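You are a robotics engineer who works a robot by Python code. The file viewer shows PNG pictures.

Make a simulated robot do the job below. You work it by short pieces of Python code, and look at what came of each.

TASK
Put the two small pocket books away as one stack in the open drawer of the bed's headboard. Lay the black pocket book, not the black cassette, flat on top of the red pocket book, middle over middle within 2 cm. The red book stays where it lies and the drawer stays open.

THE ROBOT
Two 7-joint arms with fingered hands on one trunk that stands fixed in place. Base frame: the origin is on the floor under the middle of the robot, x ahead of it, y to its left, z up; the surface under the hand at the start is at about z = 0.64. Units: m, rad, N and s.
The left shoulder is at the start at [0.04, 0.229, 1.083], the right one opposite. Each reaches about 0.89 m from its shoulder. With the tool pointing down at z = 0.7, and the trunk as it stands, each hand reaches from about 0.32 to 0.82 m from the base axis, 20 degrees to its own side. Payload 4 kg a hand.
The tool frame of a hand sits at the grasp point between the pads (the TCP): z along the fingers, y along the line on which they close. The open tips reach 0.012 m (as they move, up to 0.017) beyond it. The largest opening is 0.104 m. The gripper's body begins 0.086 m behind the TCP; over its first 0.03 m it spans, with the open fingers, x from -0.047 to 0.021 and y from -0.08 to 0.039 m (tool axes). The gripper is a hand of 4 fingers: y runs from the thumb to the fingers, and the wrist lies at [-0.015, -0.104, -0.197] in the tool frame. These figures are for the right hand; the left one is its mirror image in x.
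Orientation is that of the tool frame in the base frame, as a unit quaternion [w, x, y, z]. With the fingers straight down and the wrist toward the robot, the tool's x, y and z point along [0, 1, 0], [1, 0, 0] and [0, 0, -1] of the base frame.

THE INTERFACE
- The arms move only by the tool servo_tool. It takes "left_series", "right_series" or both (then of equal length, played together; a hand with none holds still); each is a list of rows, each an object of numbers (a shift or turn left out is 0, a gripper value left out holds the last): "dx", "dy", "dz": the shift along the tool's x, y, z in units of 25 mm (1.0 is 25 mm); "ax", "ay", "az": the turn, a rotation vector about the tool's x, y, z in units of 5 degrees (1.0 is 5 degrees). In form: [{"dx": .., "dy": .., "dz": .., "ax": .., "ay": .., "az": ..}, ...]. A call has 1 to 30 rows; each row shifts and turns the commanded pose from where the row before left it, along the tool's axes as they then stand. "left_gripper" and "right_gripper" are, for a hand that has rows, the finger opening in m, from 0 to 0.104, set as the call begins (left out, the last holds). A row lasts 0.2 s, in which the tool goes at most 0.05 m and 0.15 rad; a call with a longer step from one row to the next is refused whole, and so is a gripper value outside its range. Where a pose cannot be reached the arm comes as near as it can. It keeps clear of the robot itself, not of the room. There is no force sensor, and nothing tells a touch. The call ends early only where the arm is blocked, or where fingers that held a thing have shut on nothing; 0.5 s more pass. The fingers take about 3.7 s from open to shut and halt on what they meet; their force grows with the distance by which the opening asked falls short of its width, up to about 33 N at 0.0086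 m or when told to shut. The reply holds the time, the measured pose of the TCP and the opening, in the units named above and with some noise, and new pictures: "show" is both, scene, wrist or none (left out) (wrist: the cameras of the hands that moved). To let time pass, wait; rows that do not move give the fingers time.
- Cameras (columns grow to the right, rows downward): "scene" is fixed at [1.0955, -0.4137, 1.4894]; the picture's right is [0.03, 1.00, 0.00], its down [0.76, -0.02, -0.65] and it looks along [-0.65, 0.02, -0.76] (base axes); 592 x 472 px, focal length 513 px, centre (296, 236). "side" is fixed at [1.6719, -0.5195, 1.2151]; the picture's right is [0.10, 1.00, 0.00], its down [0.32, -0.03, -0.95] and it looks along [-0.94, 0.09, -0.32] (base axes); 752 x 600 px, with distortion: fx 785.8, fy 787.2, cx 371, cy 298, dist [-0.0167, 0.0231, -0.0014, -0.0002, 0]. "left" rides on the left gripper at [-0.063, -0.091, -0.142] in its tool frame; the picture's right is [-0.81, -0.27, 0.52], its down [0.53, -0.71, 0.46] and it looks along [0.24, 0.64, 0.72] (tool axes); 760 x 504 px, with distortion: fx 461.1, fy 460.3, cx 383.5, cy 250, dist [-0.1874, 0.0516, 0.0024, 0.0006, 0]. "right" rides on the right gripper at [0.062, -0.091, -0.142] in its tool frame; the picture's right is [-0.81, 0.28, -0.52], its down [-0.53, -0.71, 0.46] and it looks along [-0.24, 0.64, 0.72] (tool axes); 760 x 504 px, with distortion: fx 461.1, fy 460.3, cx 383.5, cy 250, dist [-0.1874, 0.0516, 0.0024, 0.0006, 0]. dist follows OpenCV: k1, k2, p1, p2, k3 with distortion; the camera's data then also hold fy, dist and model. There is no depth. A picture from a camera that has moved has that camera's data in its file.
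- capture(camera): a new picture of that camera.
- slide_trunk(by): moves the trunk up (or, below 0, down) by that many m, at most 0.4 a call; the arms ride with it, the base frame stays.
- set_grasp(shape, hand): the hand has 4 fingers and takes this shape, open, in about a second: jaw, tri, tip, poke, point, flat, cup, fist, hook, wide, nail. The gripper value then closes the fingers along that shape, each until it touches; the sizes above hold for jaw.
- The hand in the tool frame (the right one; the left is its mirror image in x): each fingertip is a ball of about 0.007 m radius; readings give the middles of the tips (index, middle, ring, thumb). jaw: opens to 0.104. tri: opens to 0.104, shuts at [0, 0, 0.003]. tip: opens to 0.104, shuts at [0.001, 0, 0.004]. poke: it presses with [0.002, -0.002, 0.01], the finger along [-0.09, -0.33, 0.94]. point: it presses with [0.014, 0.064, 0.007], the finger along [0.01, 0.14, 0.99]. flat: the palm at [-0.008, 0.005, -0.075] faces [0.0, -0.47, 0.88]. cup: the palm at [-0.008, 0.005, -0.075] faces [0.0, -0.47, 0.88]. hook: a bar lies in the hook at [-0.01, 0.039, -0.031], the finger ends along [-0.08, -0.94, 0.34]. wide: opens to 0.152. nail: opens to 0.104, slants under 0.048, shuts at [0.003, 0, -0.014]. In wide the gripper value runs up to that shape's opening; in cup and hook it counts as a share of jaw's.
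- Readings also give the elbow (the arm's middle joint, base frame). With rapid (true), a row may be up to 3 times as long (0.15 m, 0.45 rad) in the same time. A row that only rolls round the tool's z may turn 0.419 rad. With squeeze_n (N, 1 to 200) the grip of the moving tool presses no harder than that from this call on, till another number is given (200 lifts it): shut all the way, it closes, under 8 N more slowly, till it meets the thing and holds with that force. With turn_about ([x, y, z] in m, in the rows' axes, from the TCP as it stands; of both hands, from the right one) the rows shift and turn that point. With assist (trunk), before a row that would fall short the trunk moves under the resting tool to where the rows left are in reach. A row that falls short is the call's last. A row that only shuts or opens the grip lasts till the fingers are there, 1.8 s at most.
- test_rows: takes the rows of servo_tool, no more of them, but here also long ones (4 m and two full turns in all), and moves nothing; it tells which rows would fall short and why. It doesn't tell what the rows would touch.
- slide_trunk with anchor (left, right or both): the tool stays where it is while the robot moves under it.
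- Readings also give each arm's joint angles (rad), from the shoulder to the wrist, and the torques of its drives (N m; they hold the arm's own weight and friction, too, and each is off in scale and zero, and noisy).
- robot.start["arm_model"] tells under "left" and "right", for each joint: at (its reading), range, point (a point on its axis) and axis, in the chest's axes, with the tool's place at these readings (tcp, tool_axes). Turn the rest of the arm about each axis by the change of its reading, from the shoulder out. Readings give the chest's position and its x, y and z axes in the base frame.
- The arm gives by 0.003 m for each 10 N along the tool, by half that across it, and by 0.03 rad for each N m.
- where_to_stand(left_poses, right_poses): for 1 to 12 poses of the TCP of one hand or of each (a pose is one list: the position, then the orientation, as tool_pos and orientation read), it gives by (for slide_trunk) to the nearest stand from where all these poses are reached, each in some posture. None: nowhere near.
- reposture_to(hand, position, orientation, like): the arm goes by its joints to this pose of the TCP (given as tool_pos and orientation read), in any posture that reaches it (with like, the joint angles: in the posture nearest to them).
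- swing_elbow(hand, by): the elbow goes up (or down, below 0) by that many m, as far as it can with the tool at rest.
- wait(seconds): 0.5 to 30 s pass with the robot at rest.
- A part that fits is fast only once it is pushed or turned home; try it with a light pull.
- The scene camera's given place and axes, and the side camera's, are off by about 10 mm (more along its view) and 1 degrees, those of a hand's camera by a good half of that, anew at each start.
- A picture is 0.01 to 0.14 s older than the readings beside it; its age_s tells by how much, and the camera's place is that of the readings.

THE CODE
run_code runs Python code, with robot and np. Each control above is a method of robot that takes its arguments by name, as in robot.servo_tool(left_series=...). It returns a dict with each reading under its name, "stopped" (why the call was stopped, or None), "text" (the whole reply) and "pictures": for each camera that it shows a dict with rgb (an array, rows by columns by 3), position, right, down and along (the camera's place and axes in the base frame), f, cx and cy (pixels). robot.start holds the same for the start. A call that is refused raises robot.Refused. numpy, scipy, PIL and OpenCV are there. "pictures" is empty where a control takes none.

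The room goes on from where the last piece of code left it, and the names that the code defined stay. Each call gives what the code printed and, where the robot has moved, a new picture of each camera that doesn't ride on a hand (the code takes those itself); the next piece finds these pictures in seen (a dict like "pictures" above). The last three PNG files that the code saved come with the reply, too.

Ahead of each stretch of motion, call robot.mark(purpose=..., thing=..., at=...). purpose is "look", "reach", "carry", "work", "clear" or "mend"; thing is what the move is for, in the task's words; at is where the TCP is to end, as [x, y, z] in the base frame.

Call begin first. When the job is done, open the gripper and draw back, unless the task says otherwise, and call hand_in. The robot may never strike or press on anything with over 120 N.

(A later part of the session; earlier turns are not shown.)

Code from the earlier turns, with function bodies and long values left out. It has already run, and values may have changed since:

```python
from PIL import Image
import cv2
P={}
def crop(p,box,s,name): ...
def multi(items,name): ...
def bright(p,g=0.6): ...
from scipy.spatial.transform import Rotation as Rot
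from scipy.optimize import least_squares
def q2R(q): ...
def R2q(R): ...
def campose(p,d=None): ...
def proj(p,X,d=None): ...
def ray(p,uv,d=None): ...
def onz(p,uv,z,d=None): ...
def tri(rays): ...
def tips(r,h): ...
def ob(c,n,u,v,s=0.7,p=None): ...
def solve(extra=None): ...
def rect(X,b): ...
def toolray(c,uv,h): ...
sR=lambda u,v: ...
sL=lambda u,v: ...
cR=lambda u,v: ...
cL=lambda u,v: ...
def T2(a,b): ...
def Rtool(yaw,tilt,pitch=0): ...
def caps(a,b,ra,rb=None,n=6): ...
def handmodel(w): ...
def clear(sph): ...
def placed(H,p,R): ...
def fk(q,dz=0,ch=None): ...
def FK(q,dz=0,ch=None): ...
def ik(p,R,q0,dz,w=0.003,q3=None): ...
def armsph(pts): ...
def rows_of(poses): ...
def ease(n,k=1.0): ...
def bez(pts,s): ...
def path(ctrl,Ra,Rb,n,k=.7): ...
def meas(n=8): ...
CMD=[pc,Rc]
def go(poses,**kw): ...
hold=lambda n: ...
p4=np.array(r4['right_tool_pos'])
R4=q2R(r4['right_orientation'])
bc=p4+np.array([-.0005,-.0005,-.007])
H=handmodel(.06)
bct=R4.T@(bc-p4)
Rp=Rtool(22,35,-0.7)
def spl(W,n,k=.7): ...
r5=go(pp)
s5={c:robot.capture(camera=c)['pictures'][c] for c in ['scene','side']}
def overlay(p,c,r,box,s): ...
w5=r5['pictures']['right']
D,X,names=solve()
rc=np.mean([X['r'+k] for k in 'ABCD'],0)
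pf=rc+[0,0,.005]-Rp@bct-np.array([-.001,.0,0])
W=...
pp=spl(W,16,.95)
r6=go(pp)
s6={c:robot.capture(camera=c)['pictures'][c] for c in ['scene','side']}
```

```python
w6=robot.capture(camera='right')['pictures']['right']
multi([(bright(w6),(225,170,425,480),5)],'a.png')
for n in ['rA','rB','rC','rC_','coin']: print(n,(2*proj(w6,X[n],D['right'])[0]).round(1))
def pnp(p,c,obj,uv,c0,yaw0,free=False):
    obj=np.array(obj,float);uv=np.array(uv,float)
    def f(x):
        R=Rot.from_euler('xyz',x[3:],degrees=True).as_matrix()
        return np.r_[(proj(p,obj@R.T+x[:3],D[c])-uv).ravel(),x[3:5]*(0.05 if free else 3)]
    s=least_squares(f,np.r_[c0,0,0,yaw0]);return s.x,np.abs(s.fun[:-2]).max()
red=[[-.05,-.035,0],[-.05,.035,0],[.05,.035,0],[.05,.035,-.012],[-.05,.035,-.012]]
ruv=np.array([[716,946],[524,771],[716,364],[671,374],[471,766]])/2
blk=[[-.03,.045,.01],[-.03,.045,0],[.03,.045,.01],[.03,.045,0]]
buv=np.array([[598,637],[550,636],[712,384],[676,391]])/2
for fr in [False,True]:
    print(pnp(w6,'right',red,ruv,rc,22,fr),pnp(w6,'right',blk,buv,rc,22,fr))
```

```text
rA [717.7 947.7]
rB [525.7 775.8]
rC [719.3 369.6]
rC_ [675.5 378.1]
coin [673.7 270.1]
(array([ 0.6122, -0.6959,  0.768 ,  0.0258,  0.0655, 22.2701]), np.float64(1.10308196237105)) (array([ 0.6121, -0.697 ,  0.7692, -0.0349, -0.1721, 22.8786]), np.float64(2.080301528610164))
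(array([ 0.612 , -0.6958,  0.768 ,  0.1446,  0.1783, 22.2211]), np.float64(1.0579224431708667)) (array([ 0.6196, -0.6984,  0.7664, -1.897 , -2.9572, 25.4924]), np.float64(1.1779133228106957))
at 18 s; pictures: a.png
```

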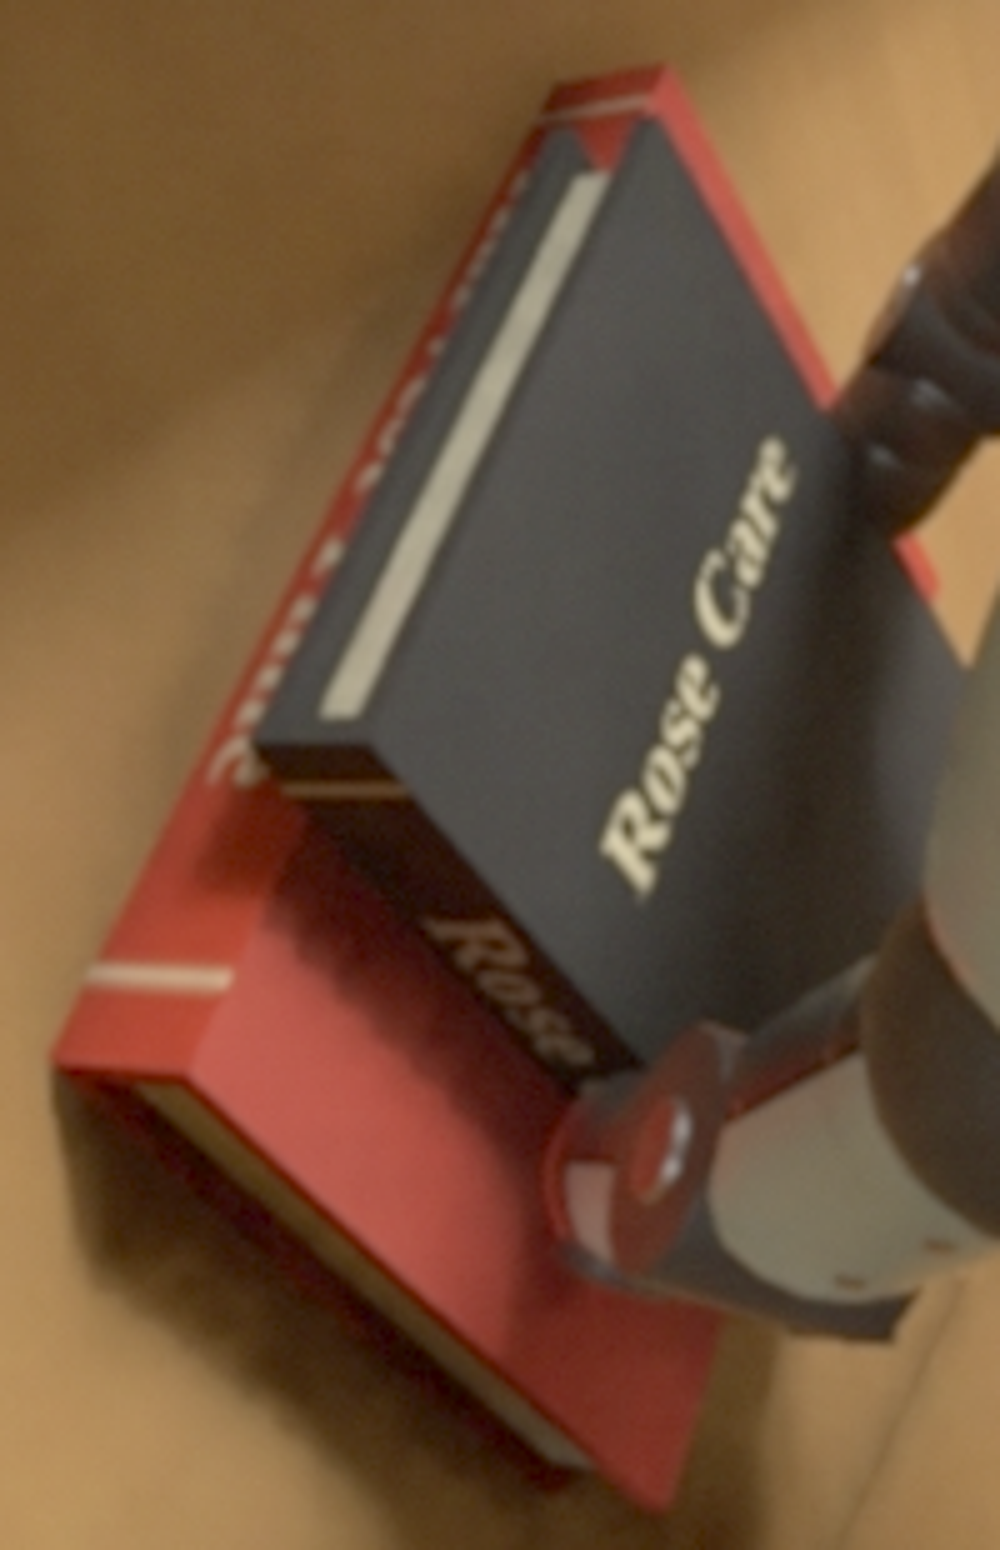

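```python
robot.mark(purpose="clear",thing="black pocket book",at=[0.55,-0.52,0.93])
r7=go(hold(1),right_gripper=0.078)
H2=handmodel(.08)
p7=CMD[0].copy()
W=[list(p7)+[22,35,-.7],list(p7+[-.005,.012,.018])+[22,35,-.7],[.594,-.645,.852,21,34,-.6],[.575,-.585,.903,17,30,-.3],[.55,-.52,.93,12,25,0]]
pp=spl(W,14,.9)
for p,R in pp: print(p.round(3),clear(placed(H2,p,R))[:2])
print(robot.test_rows(right_series=rows_of(pp))['text'])
```

```text
stopped None t 19.5
pos [0.6123, -0.6965, 0.7776] err [-0.0014 -0.0002 -0.0021] rot err deg [0.0644 0.0853 0.1578]
grip 0.0793 tips tool [-0.0003, 0.046, 0.0038] [-0.0001, -0.0465, 0.0033] tips base [[0.6558, -0.6814, 0.7752], [0.57, -0.7158, 0.7744]]
q [0.698, 1.112, -0.55, 1.021, 1.201, -0.677, -0.88] tau [12.58, 13.8, 7.52, 3.11, -0.04, 0.7, -0.02] elbow [0.1655, -0.5332, 0.9707] chest [0.0146, -0.0006, 1.0822]
[ 0.614 -0.696  0.78 ] [(0.0173, 'ring', 'knob'), (0.0245, 'cam', 'front')]
[ 0.613 -0.694  0.784] [(0.0174, 'ring', 'knob'), (0.0275, 'cam', 'front')]
[ 0.61  -0.688  0.793] [(0.0182, 'ring', 'knob'), (0.0332, 'index', 'inner')]
[ 0.607 -0.679  0.805] [(0.0208, 'ring', 'knob'), (0.0331, 'index', 'inner')]
[ 0.603 -0.668  0.821] [(0.031, 'ring', 'knob'), (0.0337, 'index', 'front')]
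[ 0.598 -0.656  0.839] [(0.0366, 'index', 'front'), (0.0391, 'index', 'inner')]
[ 0.592 -0.64   0.857] [(0.0375, 'index', 'front'), (0.0446, 'index', 'inner')]
[ 0.587 -0.623  0.875] [(0.0434, 'index', 'front'), (0.0581, 'index', 'inner')]
[ 0.581 -0.603  0.891] [(0.057, 'index', 'front'), (0.0632, 'thumb', 'front')]
[ 0.575 -0.584  0.904] [(0.0697, 'index', 'front'), (0.0709, 'thumb', 'front')]
[ 0.568 -0.565  0.913] [(0.0803, 'thumb', 'front'), (0.0815, 'index', 'front')]
[ 0.561 -0.549  0.921] [(0.0886, 'thumb', 'front'), (0.0932, 'index', 'front')]
[ 0.556 -0.535  0.926] [(0.0965, 'thumb', 'front'), (0.1031, 'index', 'front')]
[ 0.552 -0.525  0.929] [(0.1026, 'thumb', 'front'), (0.1101, 'index', 'front')]
[ 0.55 -0.52  0.93] [(0.1055, 'thumb', 'front'), (0.1133, 'index', 'front')]
every row is in reach
right fingertips at the last pose, as now bent (base frame): [[0.594, -0.511, 0.927], [0.542, -0.508, 0.978], [0.542, -0.52, 0.992], [0.503, -0.53, 0.928]]
at 19 s; pictures: scene, side, w.png
```

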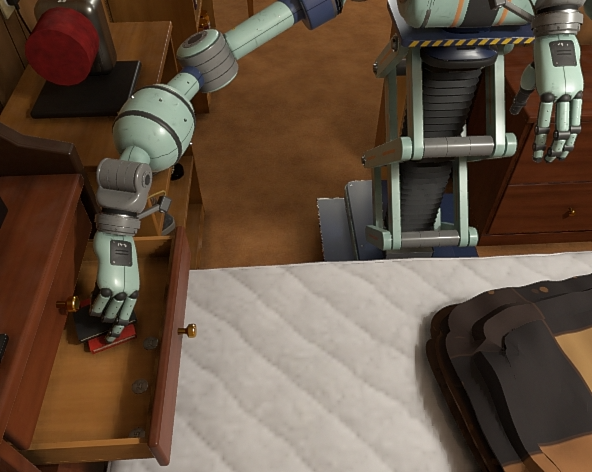

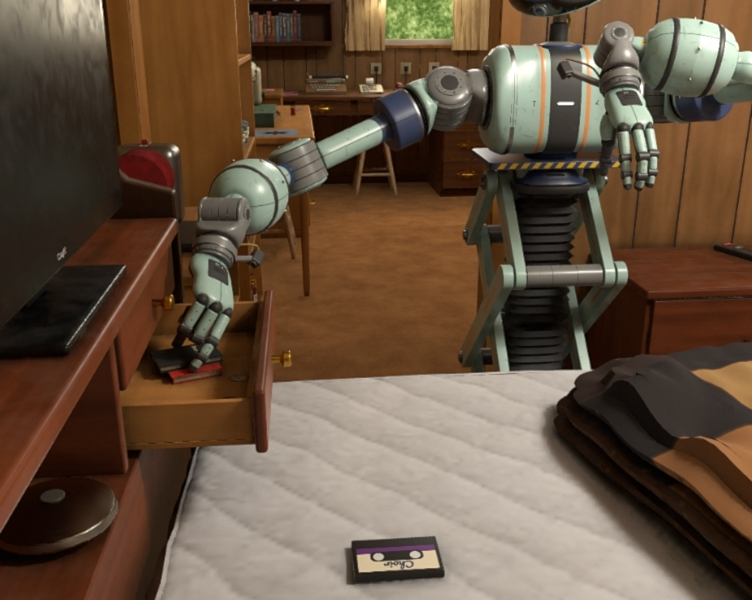

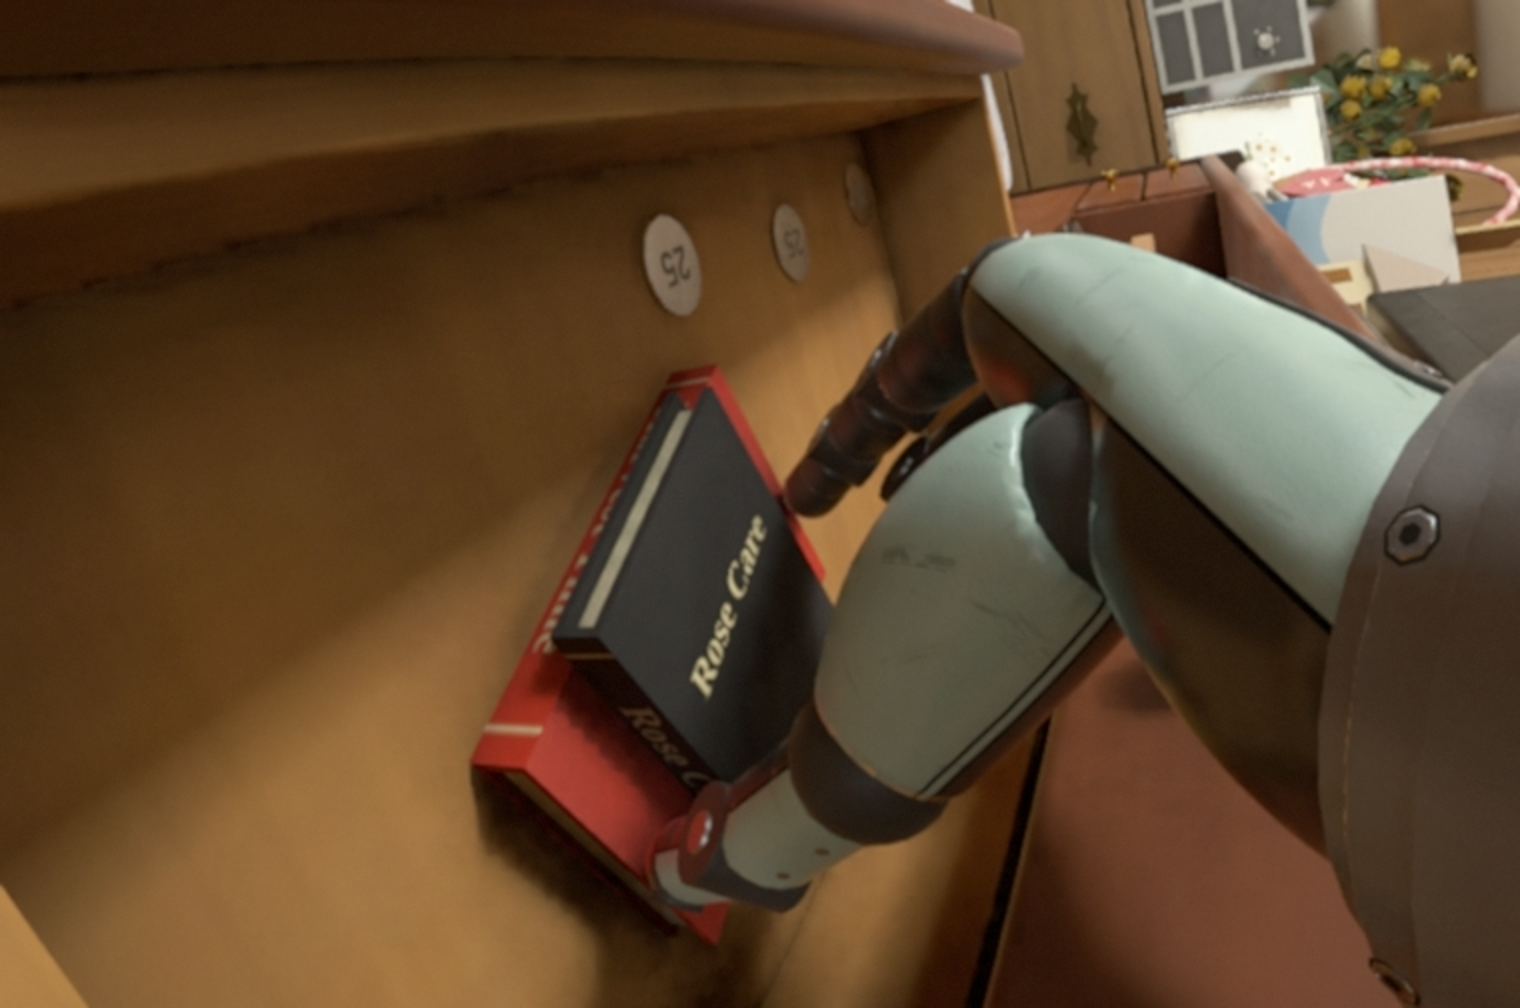

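```python
r8=go(pp)
s8={c:robot.capture(camera=c)['pictures'][c] for c in ['scene','side']}
multi([(bright(s8['scene']),(50,275,150,365),9),(bright(s8['side']),(145,325,235,395),9)],'a.png')
dif=[{'rgb':np.clip(np.abs(s8[c]['rgb'].astype(int)-P[c]['rgb'])*3,0,255).astype(np.uint8)} for c in ['scene','side']]
multi([(dif[0],(0,0,592,472),1),(dif[1],(0,0,752,600),1)],'b.png')
```

```text
stopped None t 23.4
pos [0.5492, -0.5193, 0.931] err [-0.0008  0.0007  0.001 ] rot err deg [0.0292 0.0147 0.0553]
grip 0.0793 tips tool [-0.0003, 0.046, 0.0038] [-0.0001, -0.0465, 0.0033] tips base [[0.5946, -0.5115, 0.9277], [0.504, -0.5305, 0.9281]]
q [0.768, 1.337, -0.52, 1.831, 0.99, -1.253, 0.037] tau [11.3, 11.82, 8.89, 1.32, -0.35, 0.61, -0.07] elbow [0.1258, -0.5625, 1.0333] chest [0.0136, -0.0006, 1.0836]
at 23 s; pictures: scene, side, w.png, a.png, b.png
```

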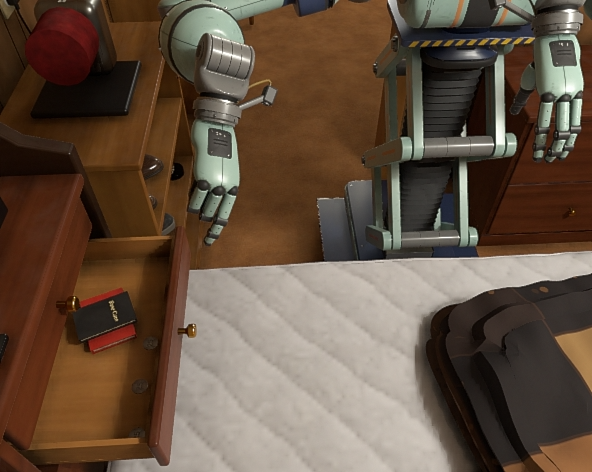

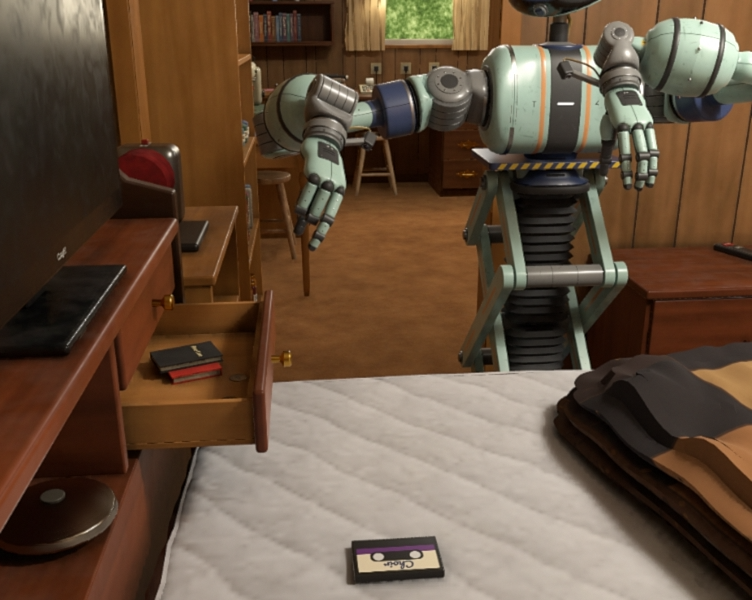

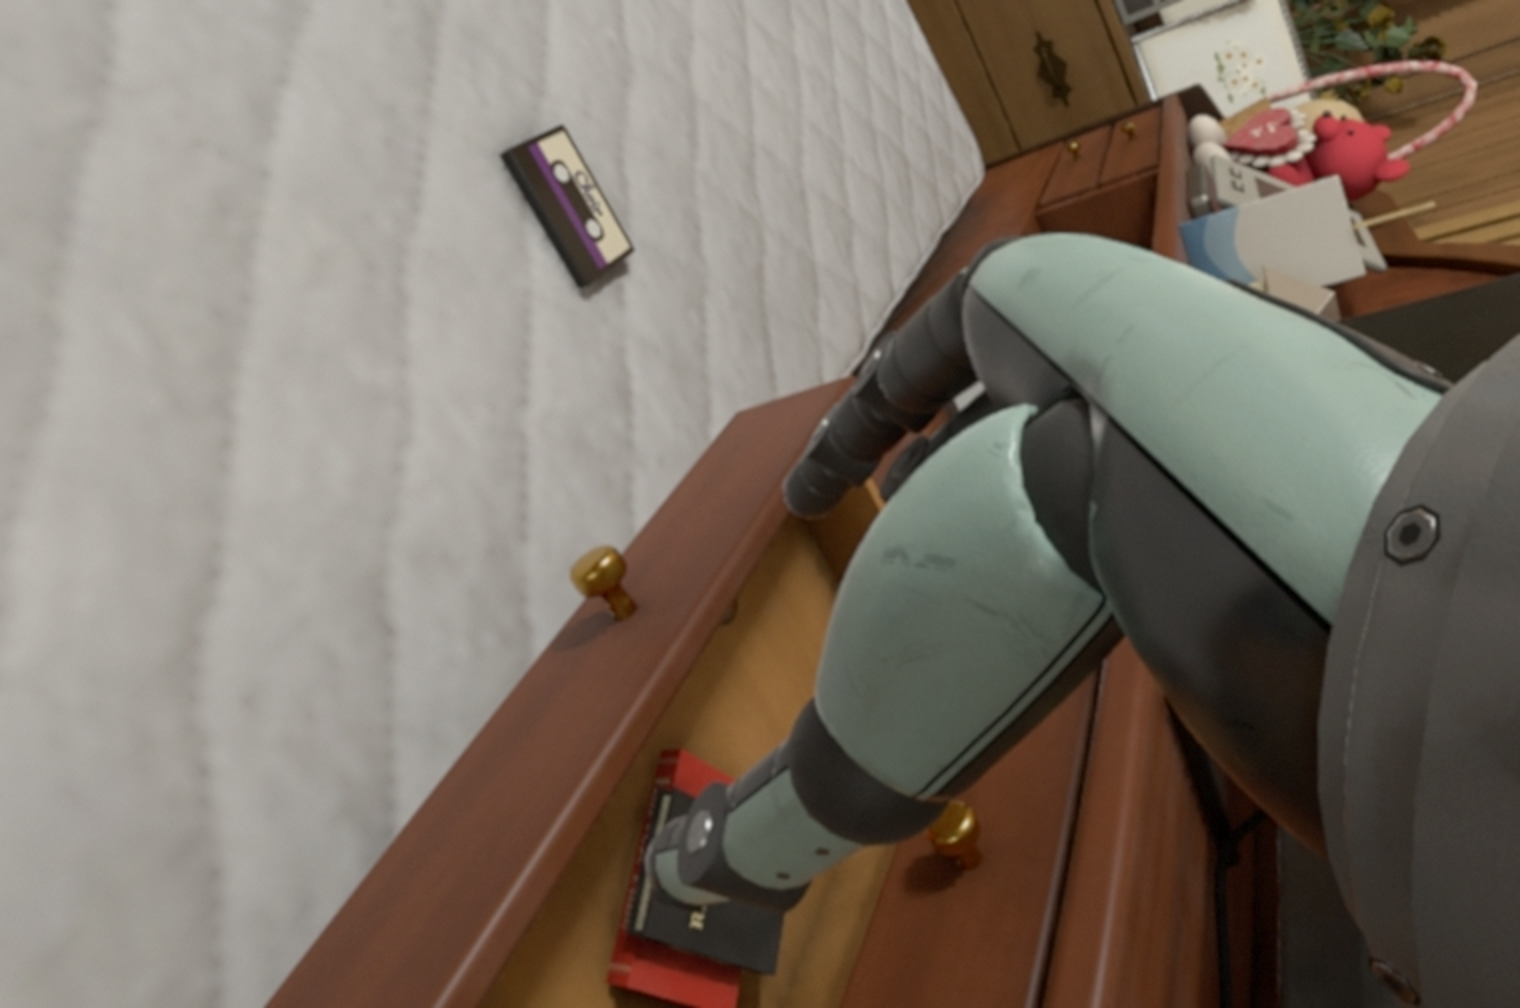

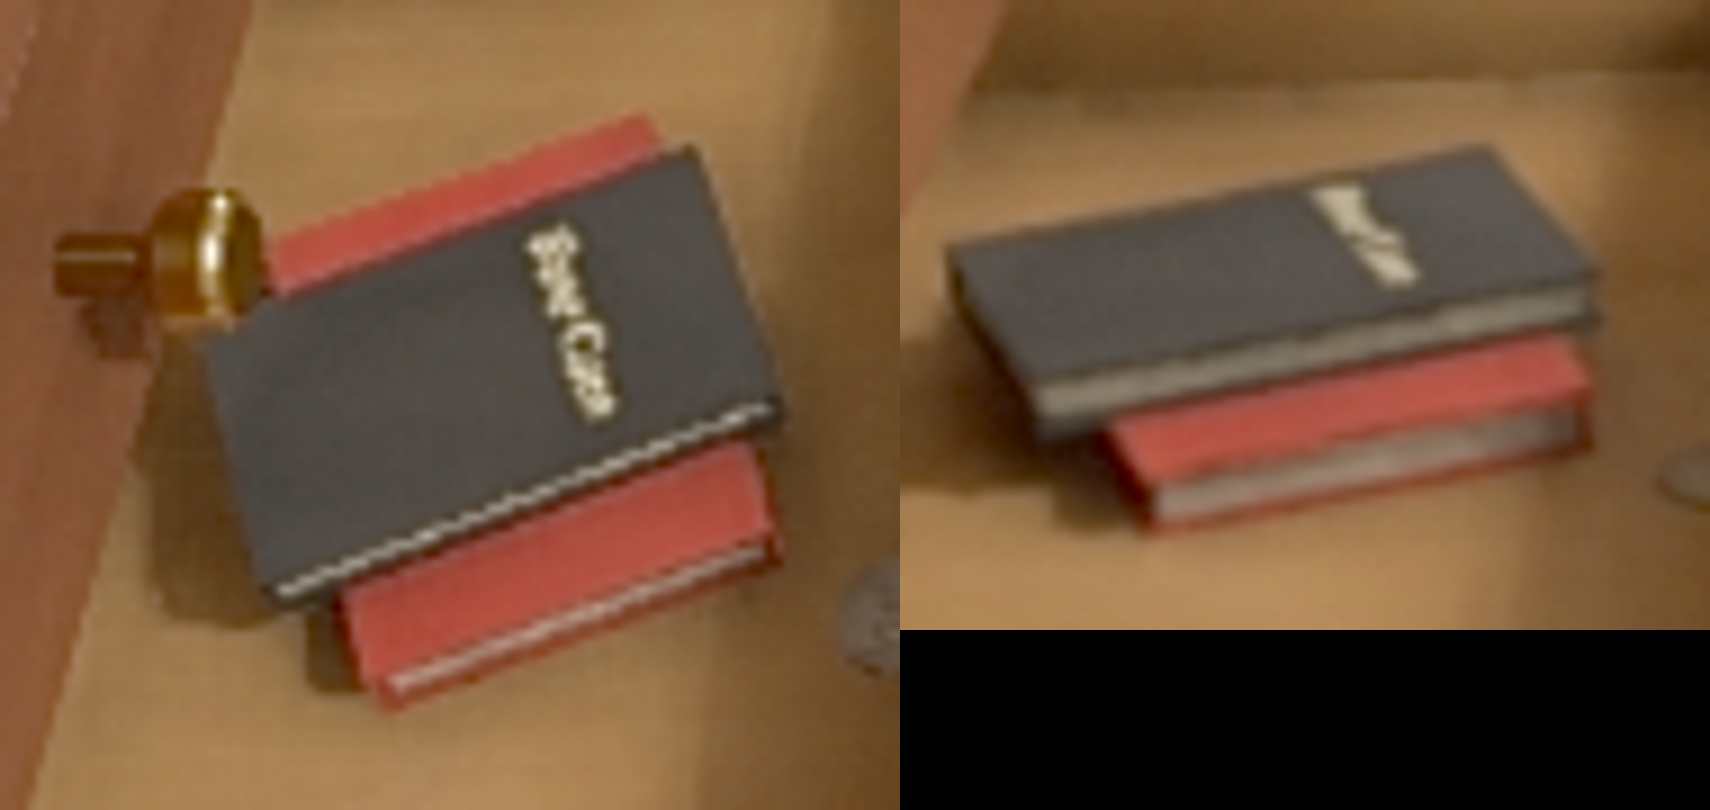

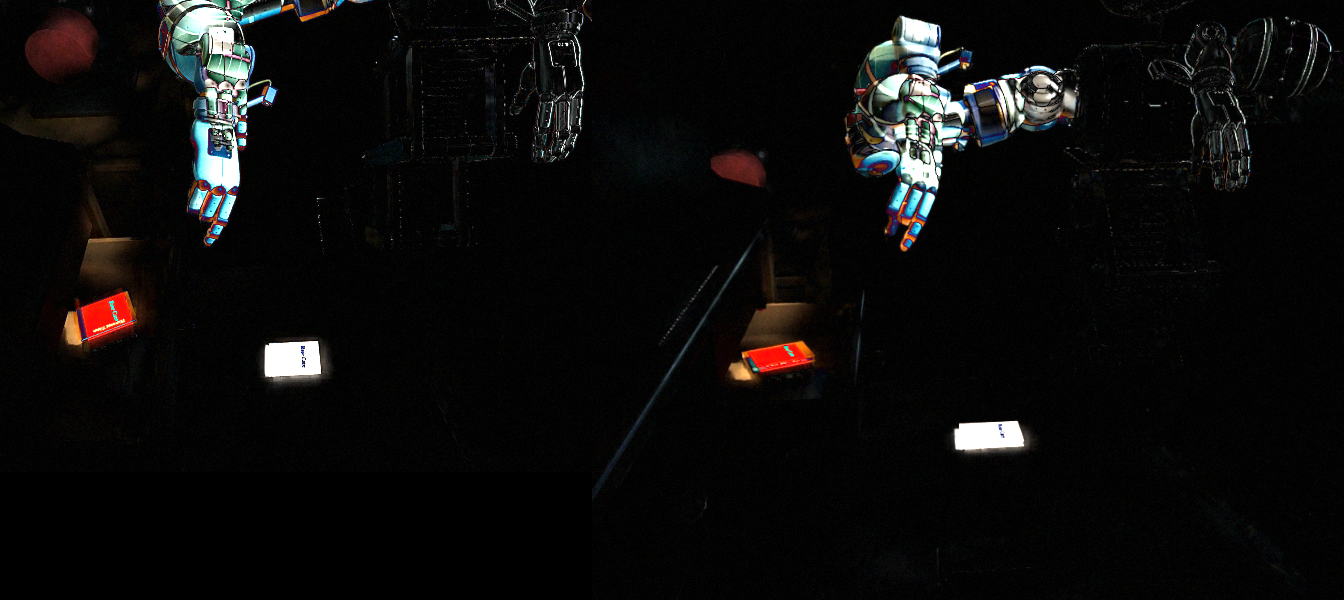

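```python
a=[(200,333),(694,143),(778,398),(262,585)];b=[(44,246),(590,143),(703,268),(130,382)]
C=np.array([tri([ray(s8['scene'],(50+u[0]/9,275+u[1]/9),D['scene']),ray(s8['side'],(145+v[0]/9,325+v[1]/9),D['side'])]) for u,v in zip(a,b)])
print(C,C.mean(0)-rc)
multi([(P['scene'],(0,0,160,140),4),(s8['scene'],(0,0,160,140),4)],'a.png')
```

```text
[[ 0.606  -0.7511  0.7792]
 [ 0.5688 -0.6688  0.7789]
 [ 0.6256 -0.6448  0.7794]
 [ 0.6574 -0.7292  0.7772]] [ 0.002  -0.0016  0.0107]
at 23 s; pictures: a.png
```

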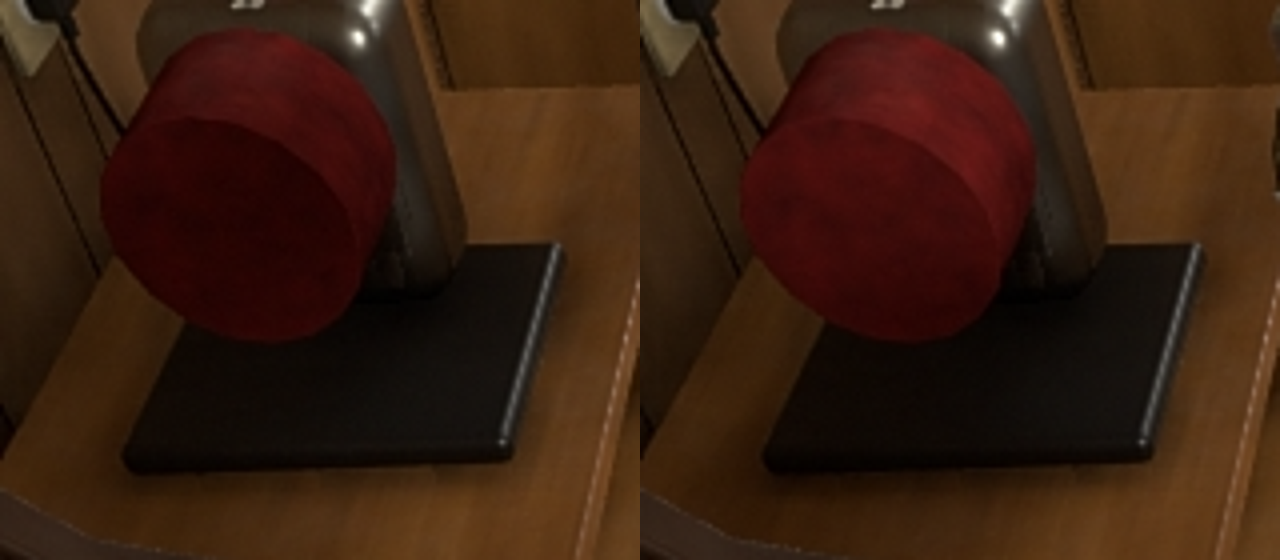

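Request:
hand_in()

```text
Handed in.
```

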